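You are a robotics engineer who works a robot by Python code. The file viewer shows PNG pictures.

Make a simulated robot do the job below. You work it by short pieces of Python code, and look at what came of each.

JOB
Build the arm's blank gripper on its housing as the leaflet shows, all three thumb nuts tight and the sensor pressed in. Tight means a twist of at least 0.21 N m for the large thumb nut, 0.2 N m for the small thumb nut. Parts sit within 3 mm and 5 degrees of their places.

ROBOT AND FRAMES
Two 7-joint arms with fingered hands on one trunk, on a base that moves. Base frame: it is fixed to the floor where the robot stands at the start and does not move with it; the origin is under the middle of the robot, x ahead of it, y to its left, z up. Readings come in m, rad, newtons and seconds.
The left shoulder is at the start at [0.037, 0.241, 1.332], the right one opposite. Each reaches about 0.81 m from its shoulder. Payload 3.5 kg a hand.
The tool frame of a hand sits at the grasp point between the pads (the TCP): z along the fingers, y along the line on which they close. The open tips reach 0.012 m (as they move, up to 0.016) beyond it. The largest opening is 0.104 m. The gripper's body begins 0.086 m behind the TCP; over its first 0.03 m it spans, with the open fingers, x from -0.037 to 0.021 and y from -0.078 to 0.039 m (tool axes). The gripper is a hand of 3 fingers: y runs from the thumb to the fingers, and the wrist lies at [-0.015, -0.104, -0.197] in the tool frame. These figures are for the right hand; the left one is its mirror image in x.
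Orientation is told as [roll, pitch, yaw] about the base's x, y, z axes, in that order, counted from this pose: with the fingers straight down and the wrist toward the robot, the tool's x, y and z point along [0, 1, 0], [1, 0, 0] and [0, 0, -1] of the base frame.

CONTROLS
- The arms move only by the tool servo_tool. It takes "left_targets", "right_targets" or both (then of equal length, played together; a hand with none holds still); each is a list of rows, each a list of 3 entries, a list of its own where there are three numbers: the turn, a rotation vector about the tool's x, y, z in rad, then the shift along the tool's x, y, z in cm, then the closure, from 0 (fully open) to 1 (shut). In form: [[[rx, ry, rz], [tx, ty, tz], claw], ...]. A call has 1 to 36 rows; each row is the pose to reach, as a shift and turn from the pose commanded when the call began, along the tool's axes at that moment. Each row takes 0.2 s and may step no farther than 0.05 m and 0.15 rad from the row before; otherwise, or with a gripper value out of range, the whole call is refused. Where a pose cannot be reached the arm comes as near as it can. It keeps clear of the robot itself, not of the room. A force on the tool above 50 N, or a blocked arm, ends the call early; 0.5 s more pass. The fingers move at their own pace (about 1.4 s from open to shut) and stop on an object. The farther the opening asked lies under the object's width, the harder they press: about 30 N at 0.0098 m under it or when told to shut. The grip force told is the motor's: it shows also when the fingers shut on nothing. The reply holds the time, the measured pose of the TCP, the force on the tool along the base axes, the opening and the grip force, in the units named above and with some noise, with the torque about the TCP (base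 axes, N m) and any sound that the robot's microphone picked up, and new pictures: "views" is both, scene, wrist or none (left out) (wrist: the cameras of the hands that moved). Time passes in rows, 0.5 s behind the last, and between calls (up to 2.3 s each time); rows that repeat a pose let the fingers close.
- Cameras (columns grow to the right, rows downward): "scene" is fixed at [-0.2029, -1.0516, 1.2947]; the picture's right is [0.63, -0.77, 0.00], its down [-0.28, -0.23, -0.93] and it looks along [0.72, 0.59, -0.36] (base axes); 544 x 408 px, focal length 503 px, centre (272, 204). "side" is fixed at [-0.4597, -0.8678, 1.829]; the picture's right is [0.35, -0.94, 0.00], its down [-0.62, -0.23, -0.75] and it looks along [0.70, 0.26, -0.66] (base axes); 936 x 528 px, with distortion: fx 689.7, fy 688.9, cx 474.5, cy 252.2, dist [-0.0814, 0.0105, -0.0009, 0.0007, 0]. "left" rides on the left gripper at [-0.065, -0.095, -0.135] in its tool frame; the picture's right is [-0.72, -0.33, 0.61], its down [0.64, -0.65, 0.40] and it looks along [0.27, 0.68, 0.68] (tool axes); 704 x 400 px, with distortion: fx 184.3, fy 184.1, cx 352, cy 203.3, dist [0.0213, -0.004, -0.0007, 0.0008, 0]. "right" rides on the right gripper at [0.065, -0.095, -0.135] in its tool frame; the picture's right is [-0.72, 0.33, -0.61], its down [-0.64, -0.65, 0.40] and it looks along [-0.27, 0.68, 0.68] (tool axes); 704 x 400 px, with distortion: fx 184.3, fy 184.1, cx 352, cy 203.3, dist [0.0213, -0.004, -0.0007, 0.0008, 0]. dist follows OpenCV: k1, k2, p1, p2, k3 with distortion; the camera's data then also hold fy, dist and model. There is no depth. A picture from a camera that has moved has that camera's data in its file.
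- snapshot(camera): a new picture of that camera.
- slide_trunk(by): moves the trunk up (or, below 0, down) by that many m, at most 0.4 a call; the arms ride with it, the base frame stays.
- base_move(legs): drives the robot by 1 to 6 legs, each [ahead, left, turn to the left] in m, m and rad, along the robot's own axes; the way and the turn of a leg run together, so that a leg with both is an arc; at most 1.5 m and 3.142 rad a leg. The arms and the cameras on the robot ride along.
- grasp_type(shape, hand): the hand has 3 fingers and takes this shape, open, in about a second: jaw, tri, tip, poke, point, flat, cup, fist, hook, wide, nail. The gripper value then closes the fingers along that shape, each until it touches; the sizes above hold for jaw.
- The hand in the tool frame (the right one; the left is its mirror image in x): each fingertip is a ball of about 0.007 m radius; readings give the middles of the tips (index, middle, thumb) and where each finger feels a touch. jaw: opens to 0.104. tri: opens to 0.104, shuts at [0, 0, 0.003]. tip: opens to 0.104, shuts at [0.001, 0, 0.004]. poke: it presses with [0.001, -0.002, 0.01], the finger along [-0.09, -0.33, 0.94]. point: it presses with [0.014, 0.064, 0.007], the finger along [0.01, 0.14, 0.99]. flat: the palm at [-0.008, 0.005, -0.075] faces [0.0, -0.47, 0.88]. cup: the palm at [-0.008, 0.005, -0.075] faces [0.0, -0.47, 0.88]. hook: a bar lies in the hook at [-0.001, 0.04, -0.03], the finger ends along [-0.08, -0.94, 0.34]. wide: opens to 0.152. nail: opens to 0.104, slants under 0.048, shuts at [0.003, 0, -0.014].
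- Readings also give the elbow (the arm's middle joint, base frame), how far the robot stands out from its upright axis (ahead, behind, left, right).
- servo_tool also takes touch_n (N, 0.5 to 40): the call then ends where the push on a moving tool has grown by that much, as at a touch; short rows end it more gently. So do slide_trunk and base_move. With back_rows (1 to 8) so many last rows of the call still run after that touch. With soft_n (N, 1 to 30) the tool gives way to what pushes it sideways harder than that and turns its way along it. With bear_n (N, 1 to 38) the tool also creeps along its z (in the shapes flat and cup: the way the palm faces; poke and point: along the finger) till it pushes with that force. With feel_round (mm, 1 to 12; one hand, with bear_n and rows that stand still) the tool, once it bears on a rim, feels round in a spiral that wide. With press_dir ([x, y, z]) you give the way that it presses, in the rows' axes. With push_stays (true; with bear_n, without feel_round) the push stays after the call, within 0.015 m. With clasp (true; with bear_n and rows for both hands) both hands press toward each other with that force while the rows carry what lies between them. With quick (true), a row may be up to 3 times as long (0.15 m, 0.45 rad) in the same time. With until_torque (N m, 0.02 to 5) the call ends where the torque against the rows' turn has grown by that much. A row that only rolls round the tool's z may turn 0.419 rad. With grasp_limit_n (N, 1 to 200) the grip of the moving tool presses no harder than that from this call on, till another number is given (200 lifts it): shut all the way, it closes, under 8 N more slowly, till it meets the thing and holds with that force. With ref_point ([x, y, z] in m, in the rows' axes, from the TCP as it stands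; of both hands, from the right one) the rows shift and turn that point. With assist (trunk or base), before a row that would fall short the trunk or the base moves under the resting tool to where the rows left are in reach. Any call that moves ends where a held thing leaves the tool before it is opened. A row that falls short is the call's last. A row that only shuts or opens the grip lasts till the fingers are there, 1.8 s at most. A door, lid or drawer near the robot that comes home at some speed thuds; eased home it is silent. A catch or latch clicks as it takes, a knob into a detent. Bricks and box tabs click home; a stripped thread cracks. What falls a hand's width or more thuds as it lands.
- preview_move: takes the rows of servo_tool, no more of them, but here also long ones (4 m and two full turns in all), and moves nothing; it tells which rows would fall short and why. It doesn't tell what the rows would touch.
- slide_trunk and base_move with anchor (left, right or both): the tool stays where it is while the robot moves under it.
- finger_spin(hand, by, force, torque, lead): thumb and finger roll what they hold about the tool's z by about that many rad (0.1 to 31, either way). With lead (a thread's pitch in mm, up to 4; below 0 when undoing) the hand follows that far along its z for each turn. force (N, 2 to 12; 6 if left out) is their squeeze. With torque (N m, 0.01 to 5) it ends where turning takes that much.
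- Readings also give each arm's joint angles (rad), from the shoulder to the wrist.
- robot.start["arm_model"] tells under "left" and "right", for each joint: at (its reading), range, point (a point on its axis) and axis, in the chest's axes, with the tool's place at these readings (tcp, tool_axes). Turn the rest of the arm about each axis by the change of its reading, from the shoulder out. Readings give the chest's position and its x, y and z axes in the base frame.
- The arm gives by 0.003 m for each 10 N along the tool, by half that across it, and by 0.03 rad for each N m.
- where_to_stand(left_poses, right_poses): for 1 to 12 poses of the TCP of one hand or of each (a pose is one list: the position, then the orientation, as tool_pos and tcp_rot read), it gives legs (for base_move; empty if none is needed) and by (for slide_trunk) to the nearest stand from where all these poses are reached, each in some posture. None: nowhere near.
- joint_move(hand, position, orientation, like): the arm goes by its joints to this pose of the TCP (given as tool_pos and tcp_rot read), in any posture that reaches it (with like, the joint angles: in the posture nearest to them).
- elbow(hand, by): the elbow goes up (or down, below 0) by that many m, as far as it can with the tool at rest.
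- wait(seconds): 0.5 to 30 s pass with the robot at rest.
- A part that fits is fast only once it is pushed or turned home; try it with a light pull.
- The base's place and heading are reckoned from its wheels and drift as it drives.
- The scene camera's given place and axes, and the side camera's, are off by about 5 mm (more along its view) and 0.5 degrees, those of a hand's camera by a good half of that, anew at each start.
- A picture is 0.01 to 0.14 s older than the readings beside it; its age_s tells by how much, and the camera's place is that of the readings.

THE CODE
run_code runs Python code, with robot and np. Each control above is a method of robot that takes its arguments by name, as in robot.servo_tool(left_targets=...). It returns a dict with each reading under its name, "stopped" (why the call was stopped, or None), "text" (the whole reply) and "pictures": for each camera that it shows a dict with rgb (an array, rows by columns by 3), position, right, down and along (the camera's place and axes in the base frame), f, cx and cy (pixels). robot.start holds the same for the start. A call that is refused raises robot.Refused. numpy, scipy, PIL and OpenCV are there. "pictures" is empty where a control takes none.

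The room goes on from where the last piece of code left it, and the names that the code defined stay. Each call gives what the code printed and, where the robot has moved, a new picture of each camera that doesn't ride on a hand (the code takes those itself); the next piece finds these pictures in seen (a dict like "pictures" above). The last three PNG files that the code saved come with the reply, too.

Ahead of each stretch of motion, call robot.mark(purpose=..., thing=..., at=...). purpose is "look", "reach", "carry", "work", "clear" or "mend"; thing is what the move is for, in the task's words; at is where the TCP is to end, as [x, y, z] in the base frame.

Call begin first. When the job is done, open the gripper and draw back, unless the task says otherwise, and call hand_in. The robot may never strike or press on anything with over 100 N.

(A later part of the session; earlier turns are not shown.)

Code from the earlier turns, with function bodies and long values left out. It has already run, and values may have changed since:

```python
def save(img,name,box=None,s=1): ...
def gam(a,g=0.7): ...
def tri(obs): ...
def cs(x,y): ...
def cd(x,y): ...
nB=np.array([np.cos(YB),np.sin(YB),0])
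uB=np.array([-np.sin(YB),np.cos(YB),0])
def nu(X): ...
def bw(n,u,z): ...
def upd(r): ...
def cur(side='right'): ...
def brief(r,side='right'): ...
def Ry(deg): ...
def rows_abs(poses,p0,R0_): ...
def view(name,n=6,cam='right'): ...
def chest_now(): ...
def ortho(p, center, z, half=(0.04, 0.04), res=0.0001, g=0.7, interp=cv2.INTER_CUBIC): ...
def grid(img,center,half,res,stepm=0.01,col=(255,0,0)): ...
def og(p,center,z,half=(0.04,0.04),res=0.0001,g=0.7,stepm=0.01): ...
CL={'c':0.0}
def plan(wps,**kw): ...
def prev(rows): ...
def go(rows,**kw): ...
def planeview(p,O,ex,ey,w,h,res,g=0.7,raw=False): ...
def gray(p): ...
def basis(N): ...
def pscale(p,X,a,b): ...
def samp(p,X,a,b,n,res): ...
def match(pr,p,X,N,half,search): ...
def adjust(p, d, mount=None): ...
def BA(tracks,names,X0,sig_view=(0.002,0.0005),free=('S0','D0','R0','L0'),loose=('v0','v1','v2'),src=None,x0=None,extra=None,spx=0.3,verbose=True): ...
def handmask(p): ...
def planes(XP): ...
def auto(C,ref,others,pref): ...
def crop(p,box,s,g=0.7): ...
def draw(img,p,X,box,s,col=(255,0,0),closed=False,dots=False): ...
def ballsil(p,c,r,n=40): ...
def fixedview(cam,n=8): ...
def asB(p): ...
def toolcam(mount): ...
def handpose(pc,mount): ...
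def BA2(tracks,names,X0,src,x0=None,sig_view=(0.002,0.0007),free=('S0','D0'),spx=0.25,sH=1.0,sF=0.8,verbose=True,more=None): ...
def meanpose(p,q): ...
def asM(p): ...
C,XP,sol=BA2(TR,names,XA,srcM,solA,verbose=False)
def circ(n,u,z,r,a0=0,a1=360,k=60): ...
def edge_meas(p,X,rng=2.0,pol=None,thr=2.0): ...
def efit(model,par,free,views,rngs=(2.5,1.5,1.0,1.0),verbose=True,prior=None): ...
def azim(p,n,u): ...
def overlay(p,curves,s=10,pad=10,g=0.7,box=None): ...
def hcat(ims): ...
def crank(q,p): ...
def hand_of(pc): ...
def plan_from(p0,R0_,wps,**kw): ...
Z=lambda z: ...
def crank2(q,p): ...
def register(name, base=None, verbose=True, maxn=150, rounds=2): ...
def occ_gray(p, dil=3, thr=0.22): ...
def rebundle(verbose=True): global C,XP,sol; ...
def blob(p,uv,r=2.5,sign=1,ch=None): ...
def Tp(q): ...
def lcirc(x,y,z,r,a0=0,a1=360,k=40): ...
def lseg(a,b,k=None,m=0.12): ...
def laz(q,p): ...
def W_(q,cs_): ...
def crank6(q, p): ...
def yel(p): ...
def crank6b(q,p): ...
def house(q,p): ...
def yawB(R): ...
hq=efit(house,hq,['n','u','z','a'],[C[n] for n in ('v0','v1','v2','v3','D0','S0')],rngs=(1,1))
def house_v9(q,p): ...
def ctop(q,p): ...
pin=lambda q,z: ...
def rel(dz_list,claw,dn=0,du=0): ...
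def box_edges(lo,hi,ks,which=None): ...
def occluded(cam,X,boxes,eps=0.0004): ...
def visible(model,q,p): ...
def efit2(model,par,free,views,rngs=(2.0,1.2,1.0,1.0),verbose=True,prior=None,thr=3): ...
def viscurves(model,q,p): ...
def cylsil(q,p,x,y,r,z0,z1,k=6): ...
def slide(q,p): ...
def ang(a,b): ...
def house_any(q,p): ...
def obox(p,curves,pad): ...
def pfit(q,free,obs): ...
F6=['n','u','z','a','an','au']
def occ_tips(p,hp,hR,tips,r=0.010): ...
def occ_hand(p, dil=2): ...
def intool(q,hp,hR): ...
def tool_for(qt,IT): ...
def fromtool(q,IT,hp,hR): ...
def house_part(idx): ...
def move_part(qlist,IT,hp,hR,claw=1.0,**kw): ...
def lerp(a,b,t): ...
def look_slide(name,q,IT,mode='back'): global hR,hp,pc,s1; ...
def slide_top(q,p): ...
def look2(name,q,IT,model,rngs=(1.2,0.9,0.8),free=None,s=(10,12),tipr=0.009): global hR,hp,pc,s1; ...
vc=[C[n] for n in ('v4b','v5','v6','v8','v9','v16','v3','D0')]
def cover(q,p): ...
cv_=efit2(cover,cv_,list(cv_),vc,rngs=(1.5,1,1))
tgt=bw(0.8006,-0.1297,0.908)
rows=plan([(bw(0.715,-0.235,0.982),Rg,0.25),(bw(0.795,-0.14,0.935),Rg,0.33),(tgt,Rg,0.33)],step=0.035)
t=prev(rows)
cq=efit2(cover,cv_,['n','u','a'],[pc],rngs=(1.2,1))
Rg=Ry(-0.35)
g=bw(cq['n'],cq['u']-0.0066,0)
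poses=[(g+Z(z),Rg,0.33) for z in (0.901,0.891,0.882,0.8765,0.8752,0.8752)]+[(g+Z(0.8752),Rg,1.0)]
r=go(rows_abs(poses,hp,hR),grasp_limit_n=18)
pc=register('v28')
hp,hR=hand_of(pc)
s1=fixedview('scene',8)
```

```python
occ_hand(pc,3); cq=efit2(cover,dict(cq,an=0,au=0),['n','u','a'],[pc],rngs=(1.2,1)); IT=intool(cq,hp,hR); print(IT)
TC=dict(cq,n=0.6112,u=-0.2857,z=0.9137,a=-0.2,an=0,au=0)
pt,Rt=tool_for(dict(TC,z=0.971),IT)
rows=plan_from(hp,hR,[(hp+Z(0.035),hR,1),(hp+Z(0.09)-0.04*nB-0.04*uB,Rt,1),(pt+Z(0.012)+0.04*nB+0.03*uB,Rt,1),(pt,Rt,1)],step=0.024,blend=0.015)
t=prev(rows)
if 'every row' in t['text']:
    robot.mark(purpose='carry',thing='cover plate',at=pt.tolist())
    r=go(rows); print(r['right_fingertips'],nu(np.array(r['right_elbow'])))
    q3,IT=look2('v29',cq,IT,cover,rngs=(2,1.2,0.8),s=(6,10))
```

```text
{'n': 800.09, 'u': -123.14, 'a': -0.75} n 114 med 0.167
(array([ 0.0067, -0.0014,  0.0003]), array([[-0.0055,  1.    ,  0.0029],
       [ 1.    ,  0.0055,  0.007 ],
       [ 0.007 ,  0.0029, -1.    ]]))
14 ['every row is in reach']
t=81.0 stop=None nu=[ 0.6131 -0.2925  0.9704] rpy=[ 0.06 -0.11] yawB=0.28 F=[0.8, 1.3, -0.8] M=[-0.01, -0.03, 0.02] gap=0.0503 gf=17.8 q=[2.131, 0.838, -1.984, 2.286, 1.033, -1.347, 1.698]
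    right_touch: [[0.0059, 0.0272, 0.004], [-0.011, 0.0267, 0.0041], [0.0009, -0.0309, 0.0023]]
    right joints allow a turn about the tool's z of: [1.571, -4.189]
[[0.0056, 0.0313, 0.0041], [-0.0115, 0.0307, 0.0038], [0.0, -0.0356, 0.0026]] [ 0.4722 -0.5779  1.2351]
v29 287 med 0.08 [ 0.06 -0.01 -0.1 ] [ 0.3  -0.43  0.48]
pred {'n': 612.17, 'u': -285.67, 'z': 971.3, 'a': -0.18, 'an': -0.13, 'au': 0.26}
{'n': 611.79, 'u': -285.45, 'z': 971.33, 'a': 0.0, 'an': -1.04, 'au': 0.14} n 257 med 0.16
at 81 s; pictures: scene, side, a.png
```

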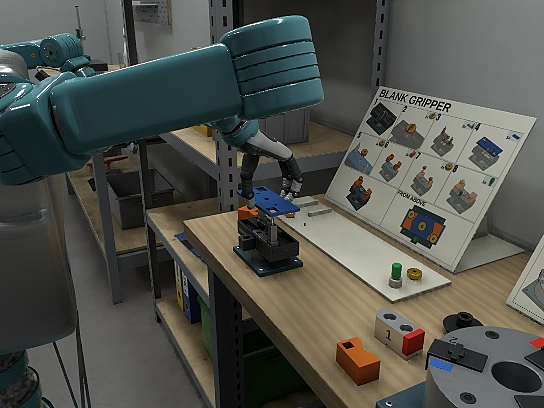

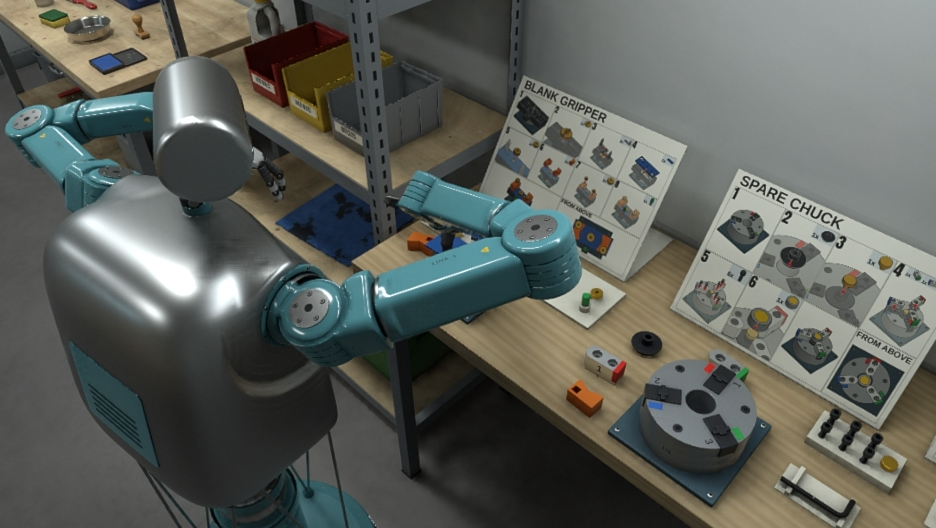

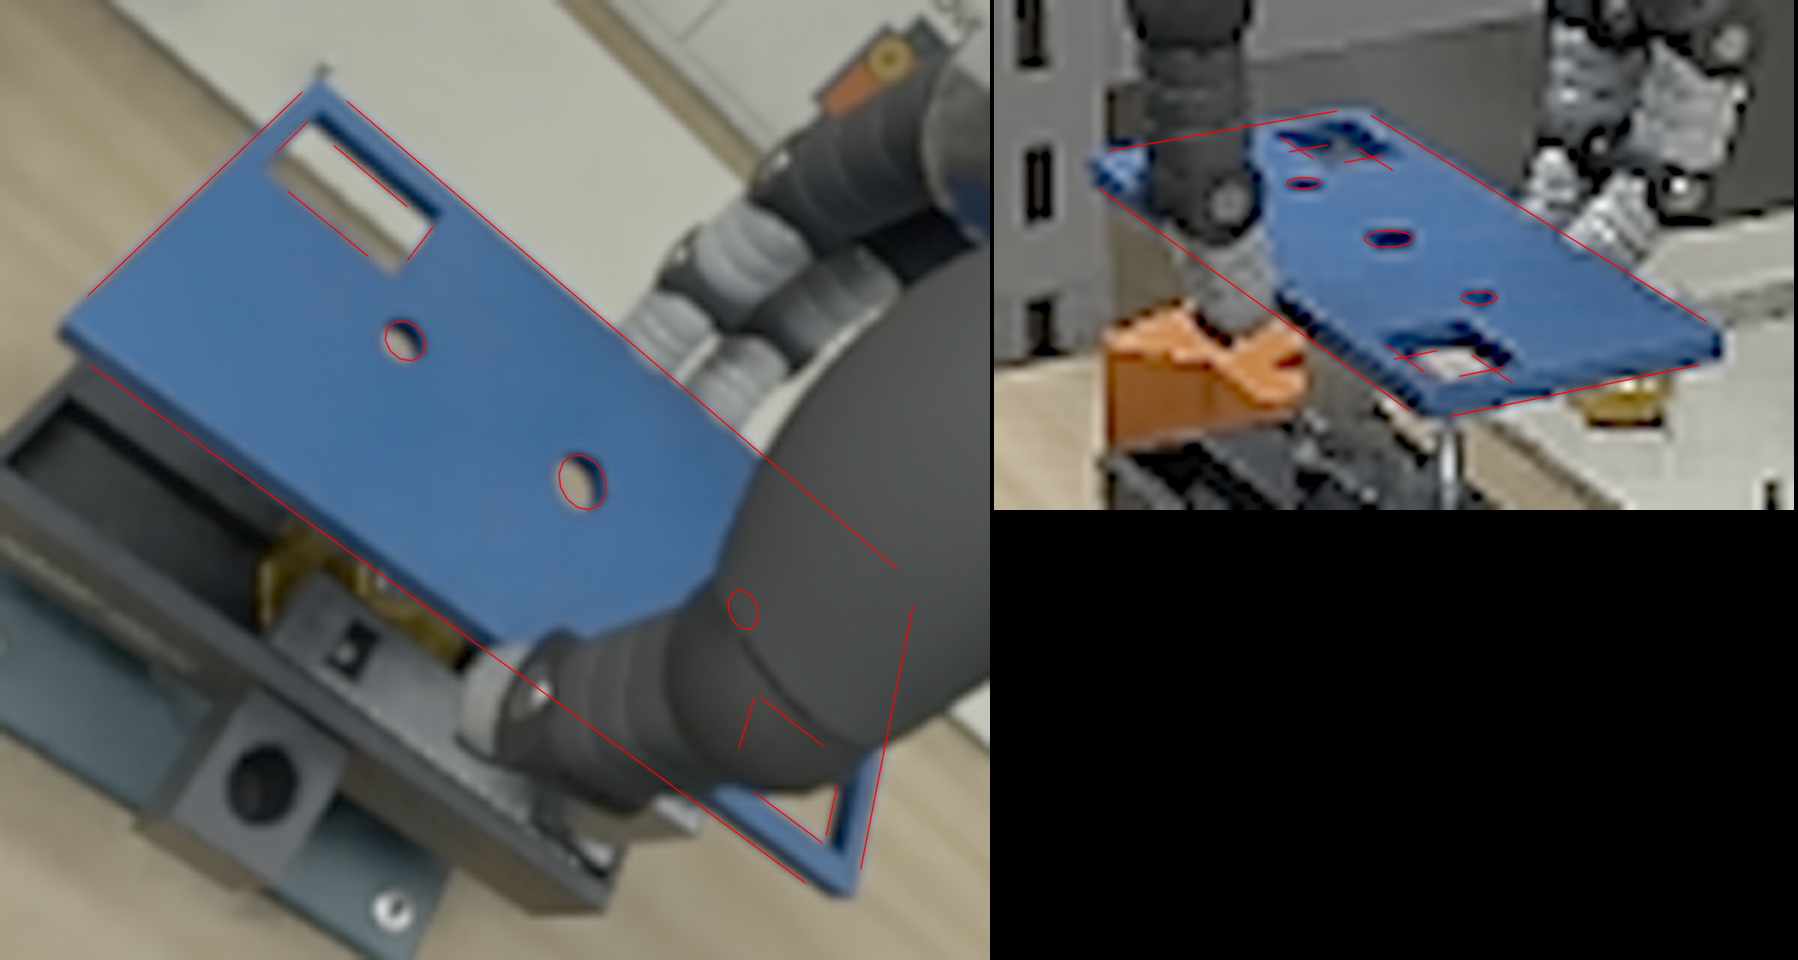

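```python
ql=[dict(TC,z=z) for z in (0.967,0.962,0.957,0.952,0.947,0.942,0.938,0.935)]
ql[0]=lerp(q3,ql[0],0.7)
r=move_part(ql,IT,hp,hR,touch_n=3); print(r['right_fingertips'])
q3,IT=look2('v30',q3,IT,cover,rngs=(1.5,1,0.8),s=(6,10))
hm3=house_part([1,2,15]); h30=efit(hm3,hq,['n','u'],[pc],rngs=(1.2,1,1))
```

```text
t=83.2 stop=None nu=[ 0.6142 -0.2937  0.936 ] rpy=[ 1.09 -0.23] yawB=0.17 F=[-0.4, 0.1, -1.0] M=[-0.04, 0.03, -0.01] gap=0.0503 gf=18.1 q=[2.035, 0.846, -2.018, 2.293, 0.899, -1.316, 1.758]
    right_touch: [[0.0058, 0.0271, 0.0038], [-0.0112, 0.0259, 0.0039], [-0.0002, -0.0313, 0.0021]]
    right joints allow a turn about the tool's z of: [1.571, -4.189]
[[0.0056, 0.0313, 0.0041], [-0.0115, 0.0307, 0.0038], [0.0, -0.0356, 0.0026]]
v30 251 med 0.09 [ 0.01 -0.08 -0.05] [-0.37  0.27  0.17]
pred {'n': 611.51, 'u': -286.32, 'z': 935.88, 'a': -0.01, 'an': 0.08, 'au': -0.09}
{'n': 611.55, 'u': -286.28, 'z': 935.85, 'a': 0.12, 'an': 0.13, 'au': -0.02} n 237 med 0.18
{'n': 611.24, 'u': -285.47} n 26 med 0.416
at 83 s; pictures: scene, side, a.png
```

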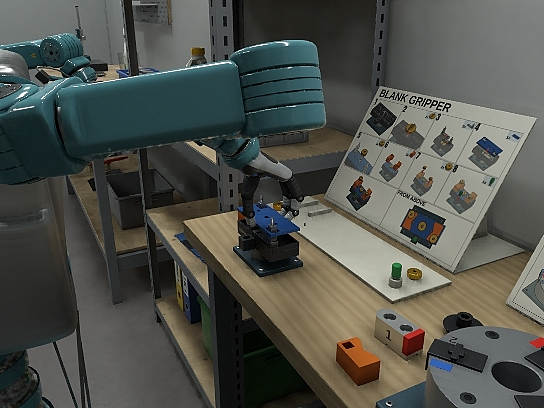

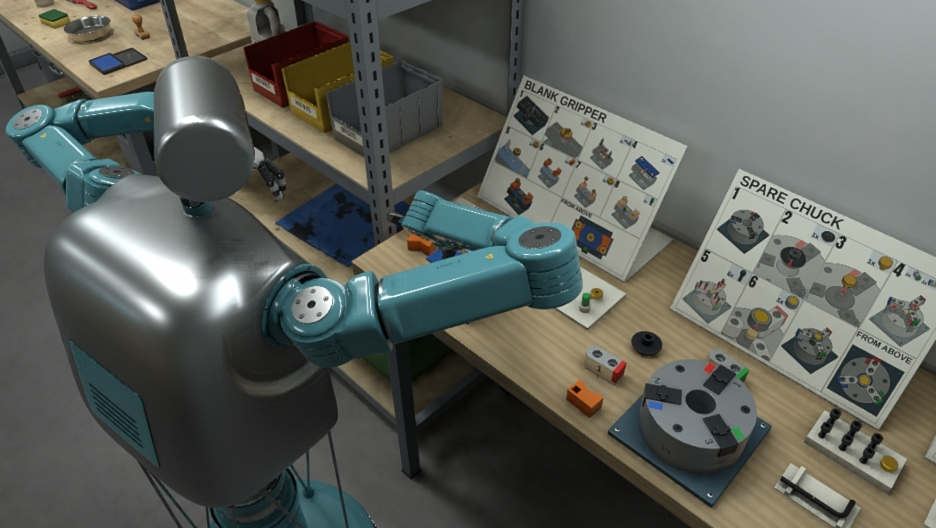

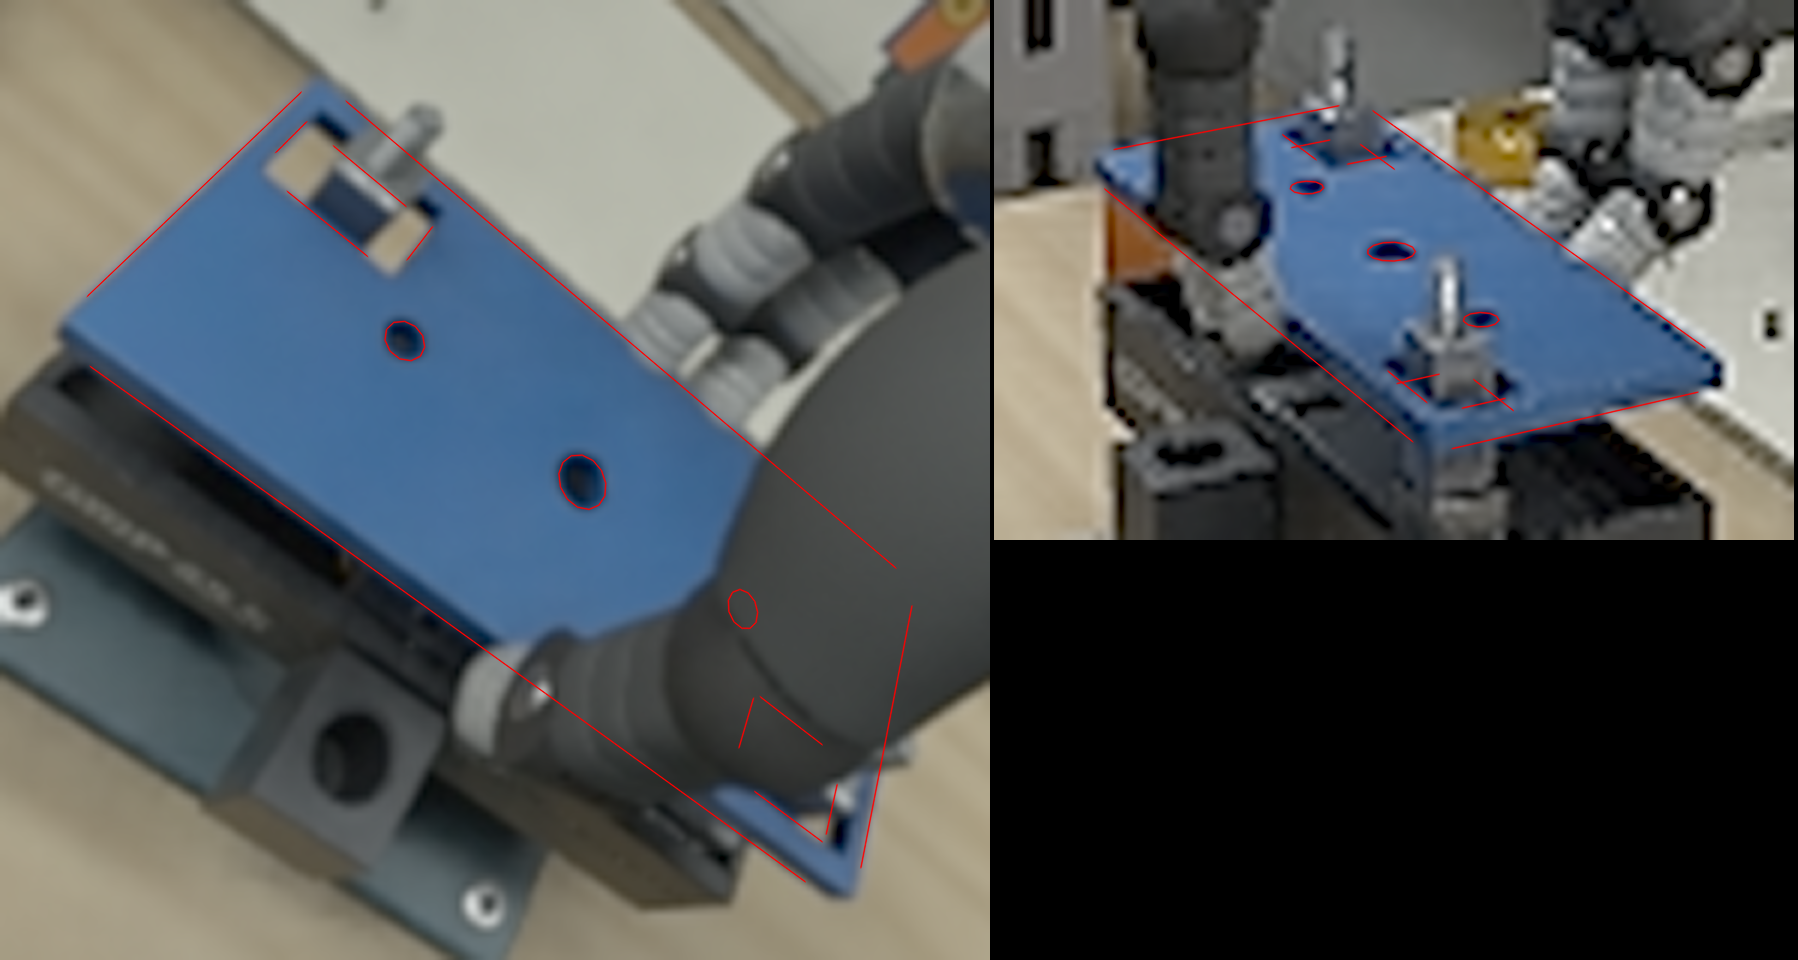

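```python
TC.update(n=0.6111,u=-0.2856)
ql=[dict(TC,z=z) for z in (0.9345,0.9325,0.9305,0.928,0.925,0.922,0.9203,0.9187,0.917,0.9153,0.9138,0.9125,0.9113)]
r=move_part(ql,IT,hp,hR,touch_n=4); print(r['right_fingertips'])
q3,IT=look2('v31',q3,IT,cover,rngs=(1.5,1,0.8),s=(6,10))
```

```text
t=86.3 stop=stopped in row 13 (right hand): the force on the tool changed by as much as was asked; the commanded pose now lies on the row's line, as far along as the tool got nu=[ 0.6135 -0.294   0.916 ] rpy=[ 1.09 -0.29] yawB=0.34 F=[0.9, -0.7, 1.0] M=[0.02, 0.05, 0.05] gap=0.0503 gf=18.5 q=[1.979, 0.838, -2.035, 2.283, 0.833, -1.306, 1.782]
    right_touch: [[0.0061, 0.0272, 0.0046], [-0.0108, 0.0268, 0.0038], [0.0008, -0.032, 0.0043]]
    right joints allow a turn about the tool's z of: [1.571, -0.873]
    stopped in row 13 (right hand): the force on the tool changed by as much as was asked; the commanded pose now lies on the row's line, as far along as the tool got
[[0.0056, 0.0313, 0.0041], [-0.0115, 0.0307, 0.0038], [0.0019, -0.0367, 0.0035]]
v31 221 med 0.08 [-0.04 -0.02 -0.05] [0.39 1.03 0.29]
pred {'n': 611.24, 'u': -285.58, 'z': 915.29, 'a': 0.18, 'an': 0.1, 'au': 0.05}
{'n': 611.07, 'u': -285.3, 'z': 915.44, 'a': -0.9, 'an': 0.04, 'au': 0.22} n 209 med 0.21
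at 86 s; pictures: scene, side, a.png
```

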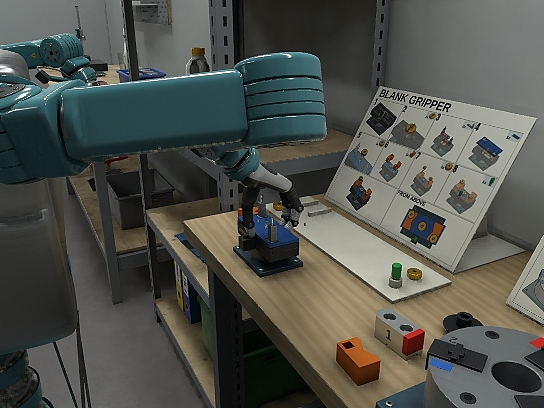

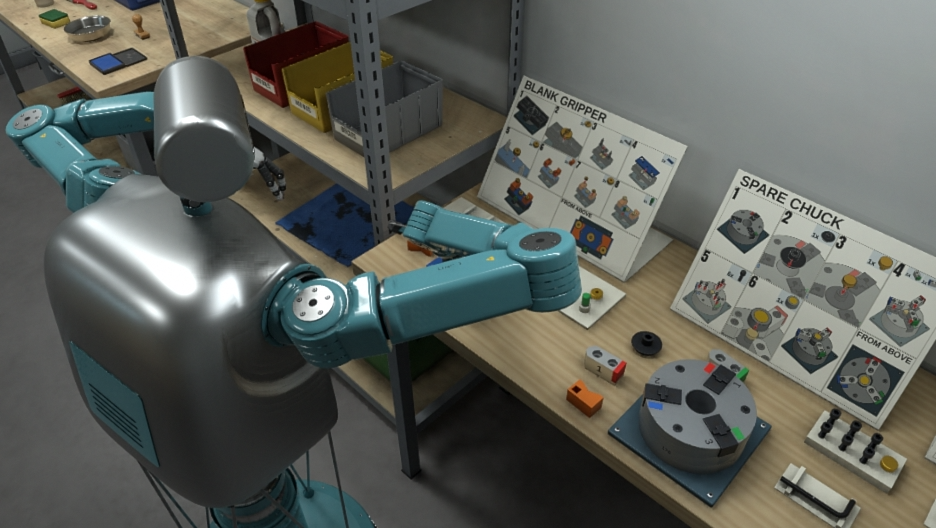

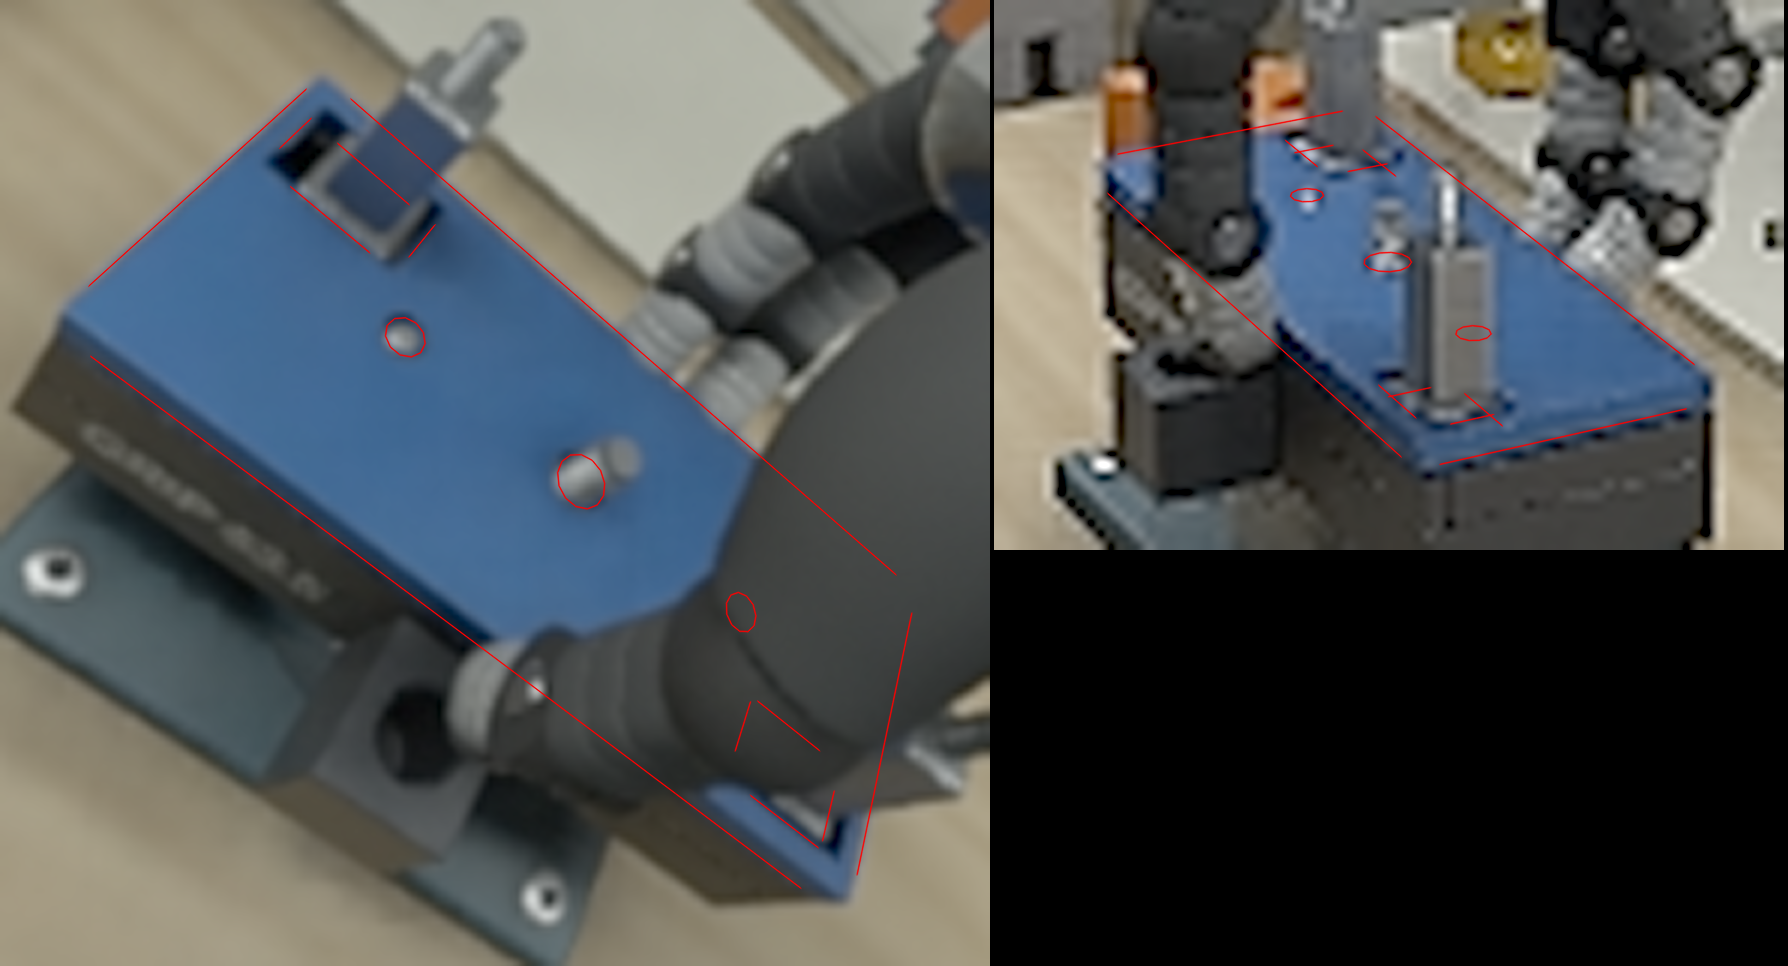

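```python
p0,R0_=cur()
robot.mark(purpose='clear',thing='cover plate',at=(p0+Z(0.062)).tolist())
r=go(rel([0.0],0.33)+rel([0.003,0.016,0.034,0.05,0.062],0.33)); print(r['right_fingertips'])
v=view('v32',10); pc=register('v32'); hp,hR=hand_of(pc); occ_hand(pc,3); s1=fixedview('scene',10)
CQ=efit2(cover,dict(TC),F6,[pc,s1],rngs=(1.5,1,0.8))
save(hcat([overlay(pc,viscurves(cover,CQ,pc),7,14,0.6),overlay(s1,viscurves(cover,CQ,s1),11,14,0.6)]),'a.png')
def nut(q,p):  # origin: middle of the top face
    a=laz(q,p); return [lcirc(0,0,0,q['R'],a+95,a+265,30),lcirc(0,0,-q['h'],q['R'],a-85,a+85,30),lcirc(0,0,0,q['rb'],k=16)]+cylsil(q,p,0,0,q['R'],-q['h'],0,4),[]
vn=[C[n] for n in ('v4b','v5','v6','v27','v28','v16','v3','D0','S0')]
NA=efit2(nut,dict(n=0.7399,u=-0.0963,z=0.872,R=0.014,h=0.009,rb=0.0042),['n','u','z','R','h','rb'],vn,rngs=(2.5,1.5,1))
NB=efit2(nut,dict(n=0.7397,u=-0.1456,z=0.871,R=0.012,h=0.009,rb=0.003),['n','u','z','R','h','rb'],vn+[C['v9']],rngs=(2.5,1.5,1))
x,e=tri([(C['S0'],cs(1363,639)),(C['D0'],cd(1212,641))]); x=nu(x); print(x)
NC=efit2(nut,dict(NB,n=x[0],u=x[1]),['n','u','z','R','h','rb'],[C[n] for n in ('v4b','v6','v13','v20','v21','v3','D0','S0')],rngs=(2.5,1.5,1))
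save(hcat([overlay(C[n],viscurves(nut,q_,C[n]),s,6,0.6) for n,q_,s in (('v16',NA,12),('S0',NA,16),('v16',NB,12),('S0',NC,16),('v13',NC,12))]),'b.png')
```

```text
t=88.7 stop=None nu=[ 0.6123 -0.2924  0.978 ] rpy=[ 1.2 -0.4] yawB=0.22 F=[-0.3, 0.6, -0.4] M=[0.0, -0.05, 0.02] gap=0.0698 gf=0.0 q=[2.101, 0.867, -1.927, 2.299, 1.033, -1.367, 1.682]
    right joints allow a turn about the tool's z of: [1.571, -4.189]
[[0.006, 0.0411, 0.0038], [-0.0113, 0.0419, 0.0037], [-0.0003, -0.0433, 0.0027]]
v32 284 med 0.07 [0.02 0.02 0.01] [ 0.42 -0.78  0.58]
{'n': 611.62, 'u': -285.84, 'z': 914.42, 'a': -1.17, 'an': 0.18, 'au': 0.45} n 220 med 0.231
{'n': 740.14, 'u': -96.05, 'z': 871.92, 'R': 13.9, 'h': 9.37, 'rb': 4.25} n 711 med 0.27
{'n': 739.89, 'u': -145.16, 'z': 870.79, 'R': 12.35, 'h': 8.76, 'rb': 3.22} n 753 med 0.229
[ 0.7964 -0.4816  0.8708]
{'n': 795.26, 'u': -482.09, 'z': 870.76, 'R': 12.05, 'h': 9.77, 'rb': 2.9} n 592 med 0.183
at 89 s; pictures: scene, side, a.png, b.png
```

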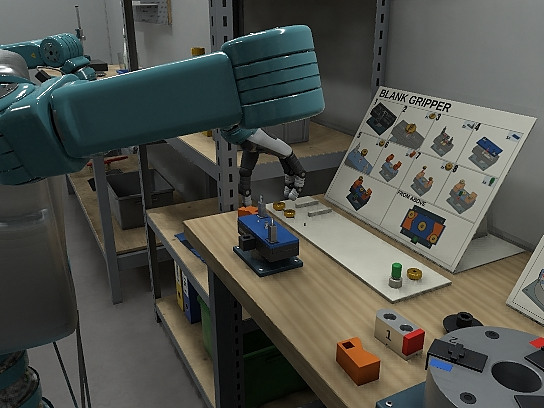

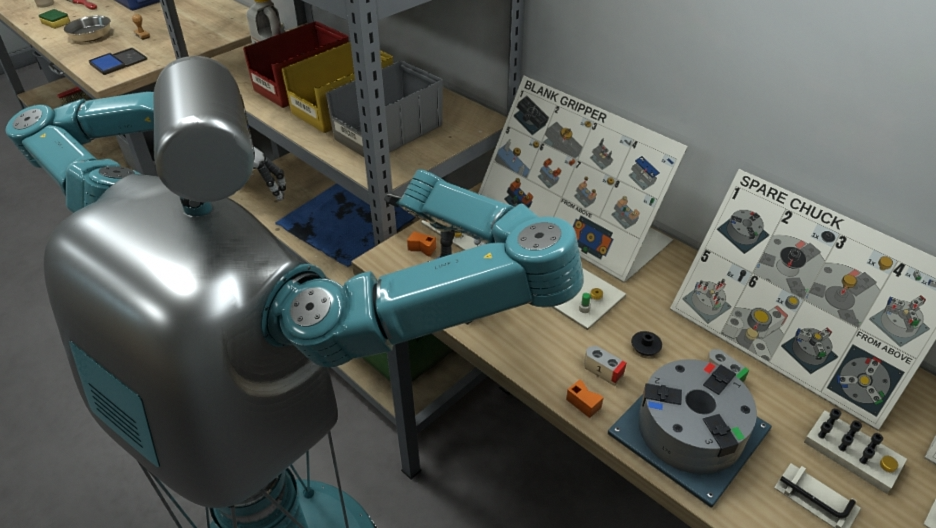

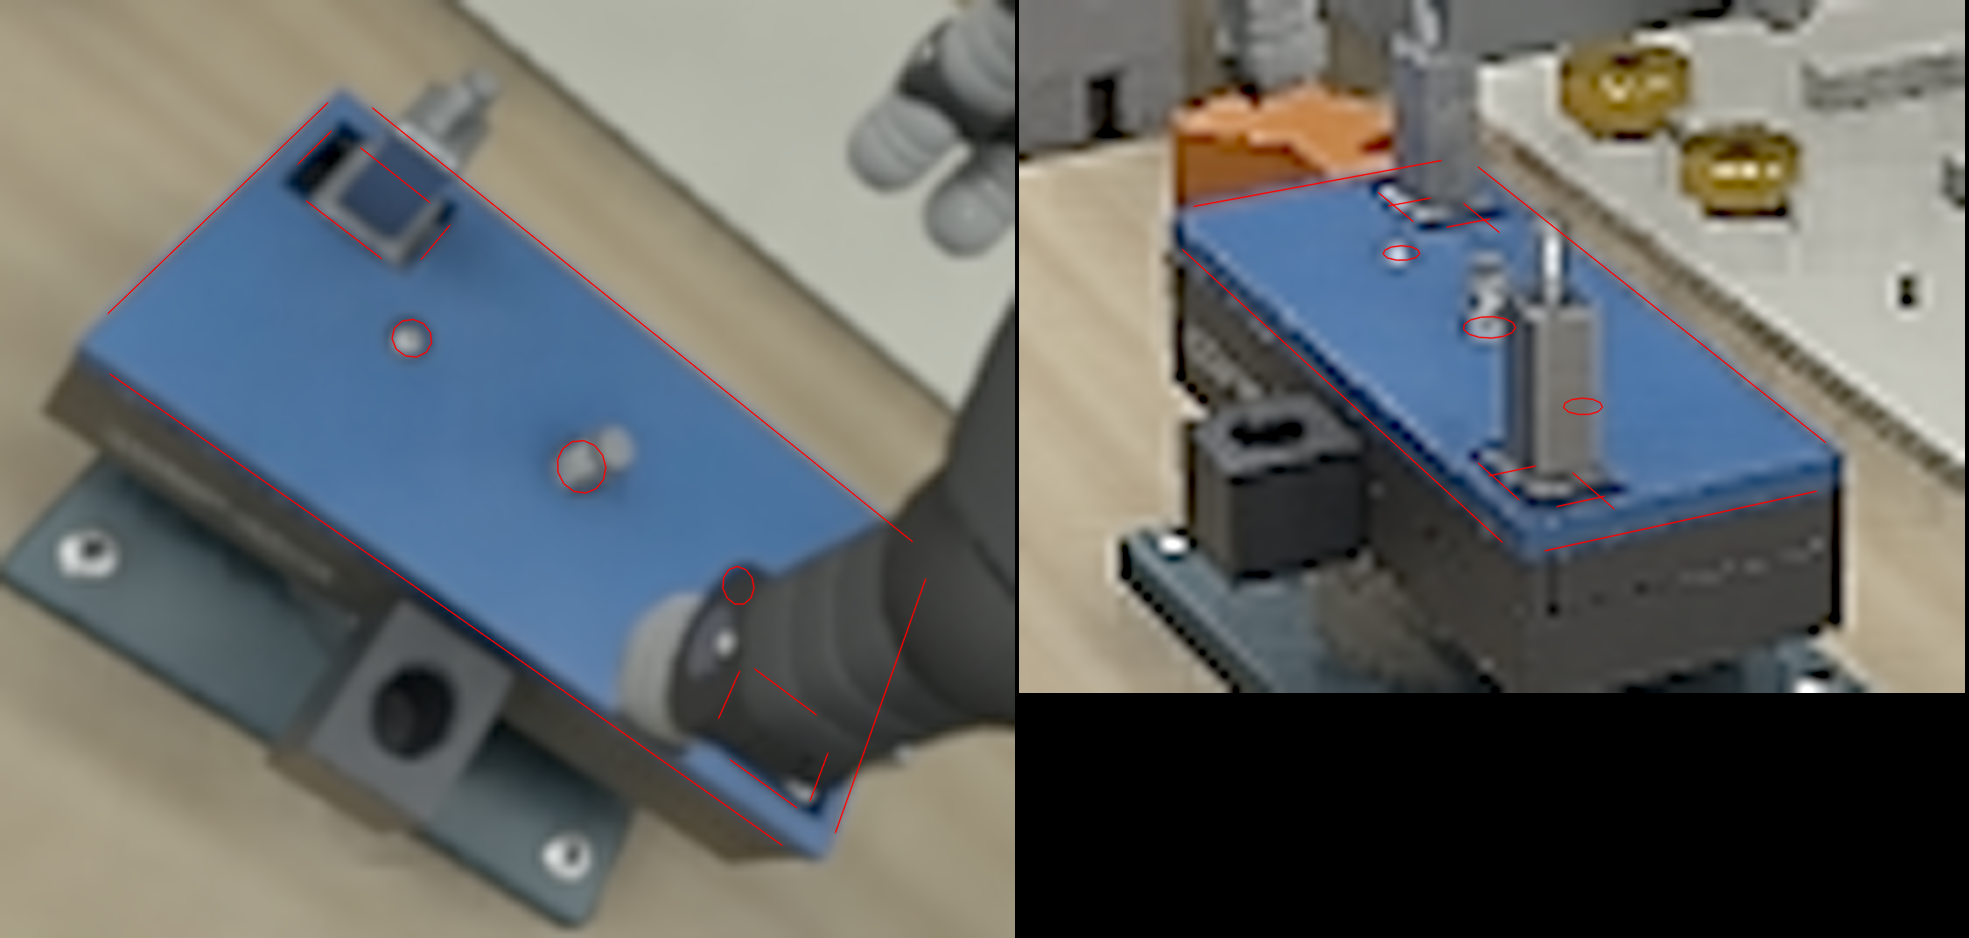

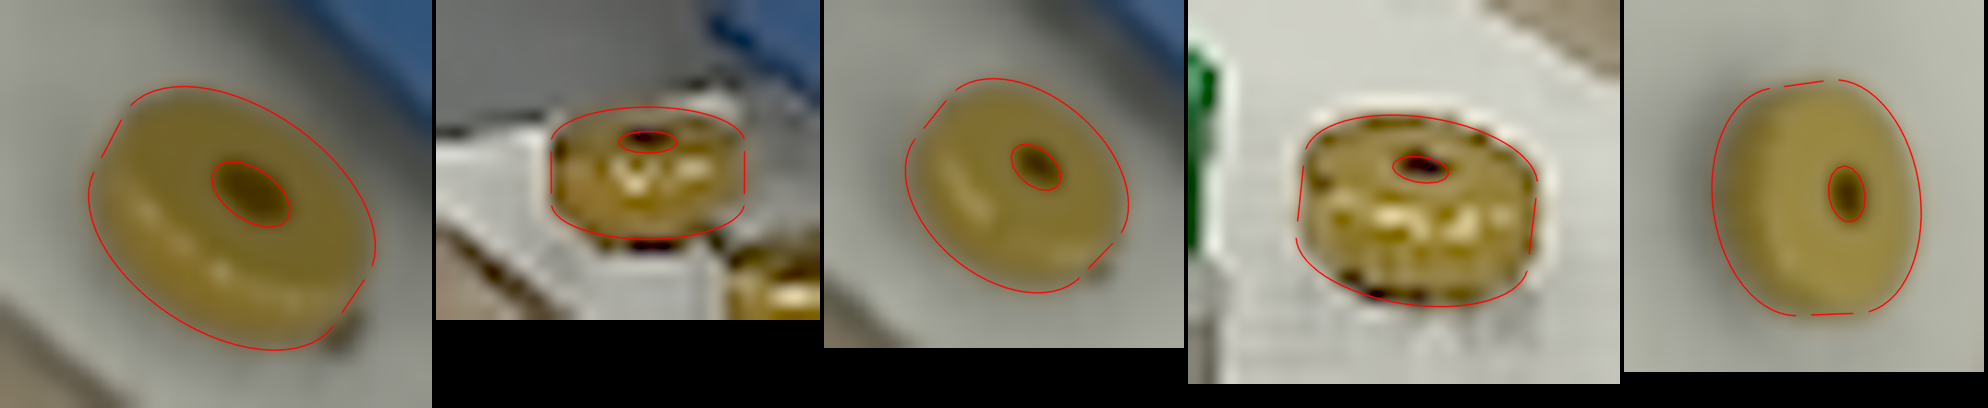

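```python
tgt=bw(NA['n'],NA['u'],0.905); Rg=Ry(35)
robot.mark(purpose='reach',thing='large thumb nut',at=tgt.tolist())
r=upd(robot.grasp_type(shape='tip',hand='right')); CL['c']=0.0; brief(r)
rows=plan([(bw(0.68,-0.19,0.98),Ry(25),0.45),(bw(0.735,-0.105,0.935),Rg,0.6),(tgt,Rg,0.6)],step=0.035)
t=prev(rows)
if 'every row' in t['text']:
    r=go(rows); print(r['right_fingertips'],nu(np.array(r['right_elbow'])))
    v=view('v33',10); pc=register('v33'); hp,hR=hand_of(pc); print(nu(hp),yawB(hR)); occ_hand(pc,1)
    na=efit2(nut,NA,['n','u'],[pc],rngs=(1.5,1))
    save(gam(v['rgb']),'a.png',s=2); save(overlay(pc,viscurves(nut,na,pc),12,20,0.6),'b.png')
```

```text
t=89.6 stop=None nu=[ 0.6123 -0.2927  0.9775] rpy=[ 1.15 -0.29] yawB=0.22 F=[-0.2, -0.5, 1.1] M=[-0.01, 0.01, 0.01] gap=0.0929 gf=0.1 q=[2.1, 0.867, -1.929, 2.299, 1.031, -1.368, 1.682]
10 ['every row is in reach']
t=92.3 stop=None nu=[ 0.7402 -0.0977  0.9048] rpy=[-0.11 -0.06] yawB=34.72 F=[-0.4, -0.2, 0.0] M=[0.02, 0.0, 0.0] gap=0.0415 gf=0.1 q=[1.805, 0.25, -1.901, 1.306, 1.239, -0.789, 0.836]
    right joints allow a turn about the tool's z of: [1.396, -1.047]
[[-0.0002, 0.0283, 0.0042], [-0.0089, -0.0036, -0.0466], [-0.0007, -0.0285, 0.0038]] [ 0.5374 -0.408   1.1765]
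v33 20 med 0.34 [ 0.02 -0.03 -0.08] [ 0.06 -0.71  0.43]
[ 0.7407 -0.0979  0.9047] 34.6010547307768
{'n': 740.13, 'u': -95.75} n 69 med 0.191
at 92 s; pictures: scene, side, a.png, b.png
```

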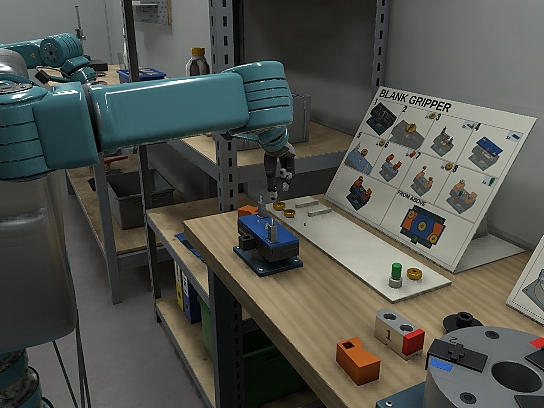

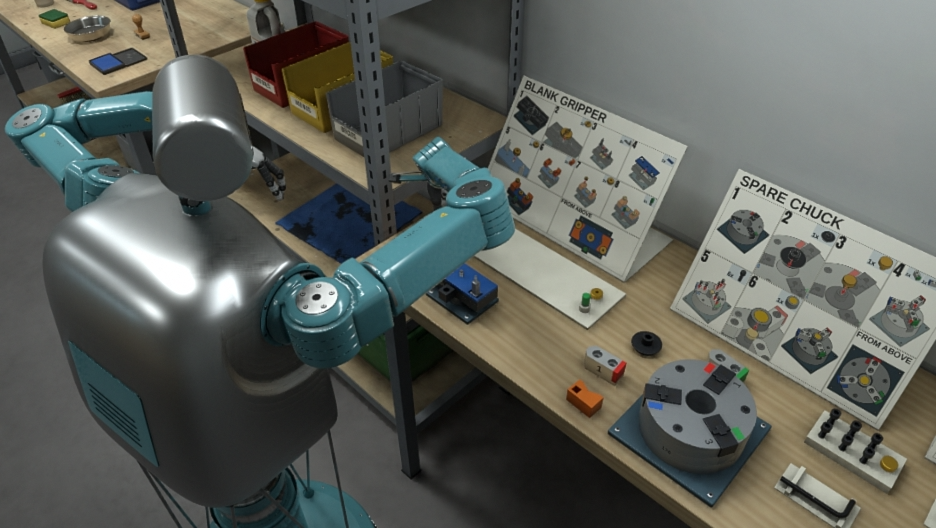

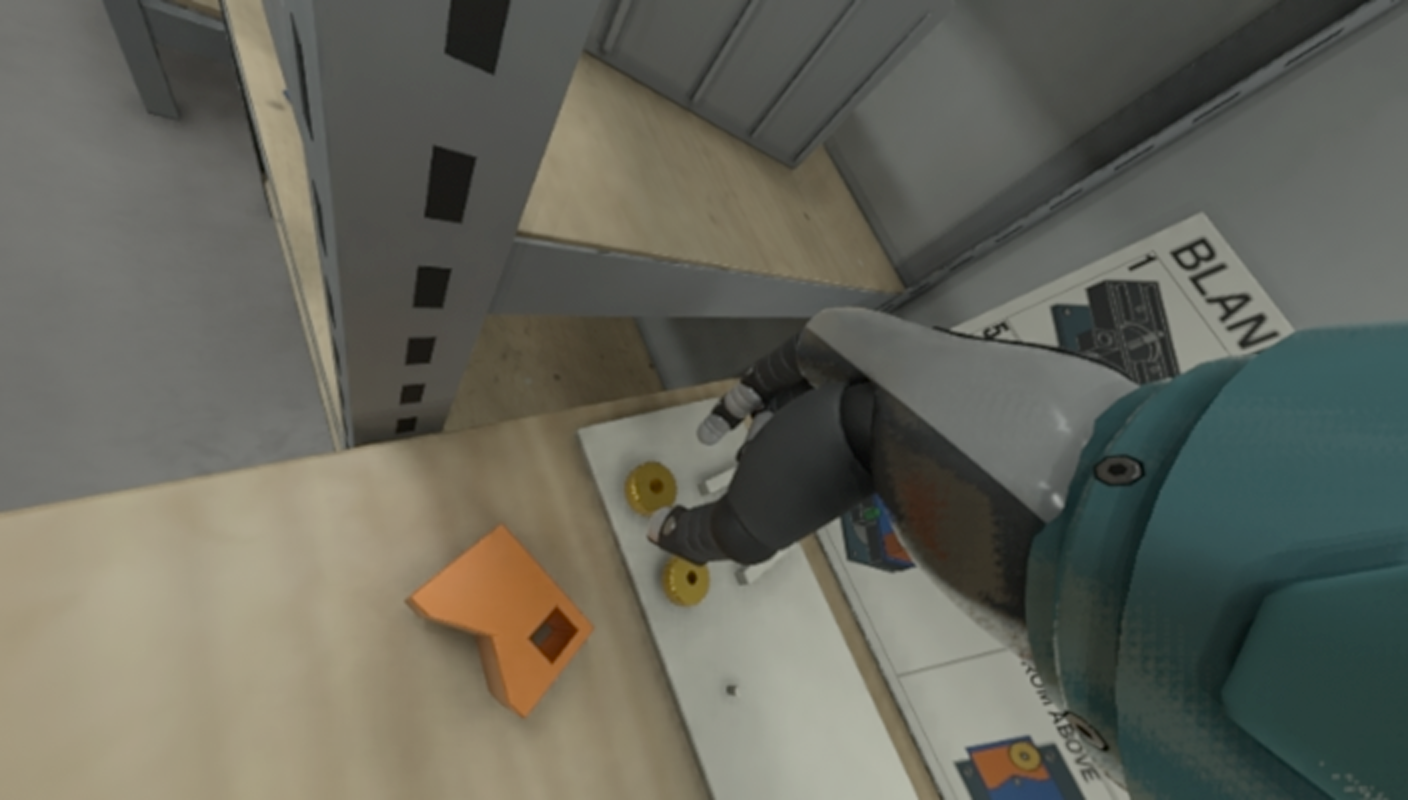

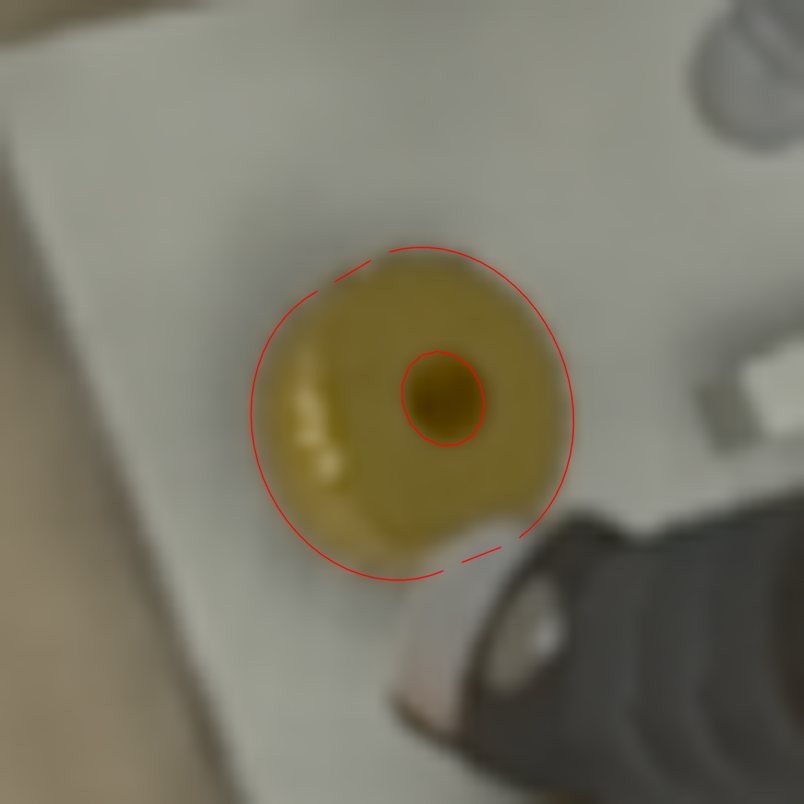

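```python
Rg=Ry(35); g=bw(na['n'],na['u'],0)-Rg@np.array([0.0003,-0.0008,0])
poses=[(g+Z(z),Rg,0.6) for z in (0.898,0.888,0.879,0.8735,0.8717,0.8717)]+[(g+Z(0.8717),Rg,1.0)]
robot.mark(purpose='reach',thing='large thumb nut',at=(g+Z(0.8717)).tolist())
r=go(rows_abs(poses,hp,hR),grasp_limit_n=10); print(r['right_fingertips'])
v=view('v34',8); pc=register('v34'); hp,hR=hand_of(pc); print(nu(hp),yawB(hR)); s1=fixedview('scene',8)
save(hcat([overlay(pc,viscurves(nut,na,pc),12,14,0.6),overlay(s1,viscurves(nut,na,s1),14,14,0.6)]),'a.png')
```

```text
t=95.1 stop=None nu=[ 0.7419 -0.0949  0.8713] rpy=[-0.46  0.29] yawB=35.12 F=[-0.1, 0.2, -0.3] M=[0.03, 0.03, 0.03] gap=0.023 gf=10.2 q=[1.74, 0.223, -1.911, 1.255, 1.196, -0.752, 0.833]
    right_touch: [[0.002, 0.0121, 0.0037], -, [-0.0021, -0.0151, 0.0022]]
    right joints allow a turn about the tool's z of: [1.396, -1.047]
[[0.001, 0.0173, 0.0047], [-0.0086, -0.0029, -0.0519], [-0.0011, -0.0201, 0.003]]
v34 20 med 0.25 [ 0.07  0.04 -0.07] [-0.16 -0.8   0.65]
[ 0.7418 -0.0953  0.872 ] 34.99024031685039
at 95 s; pictures: scene, side, a.png
```

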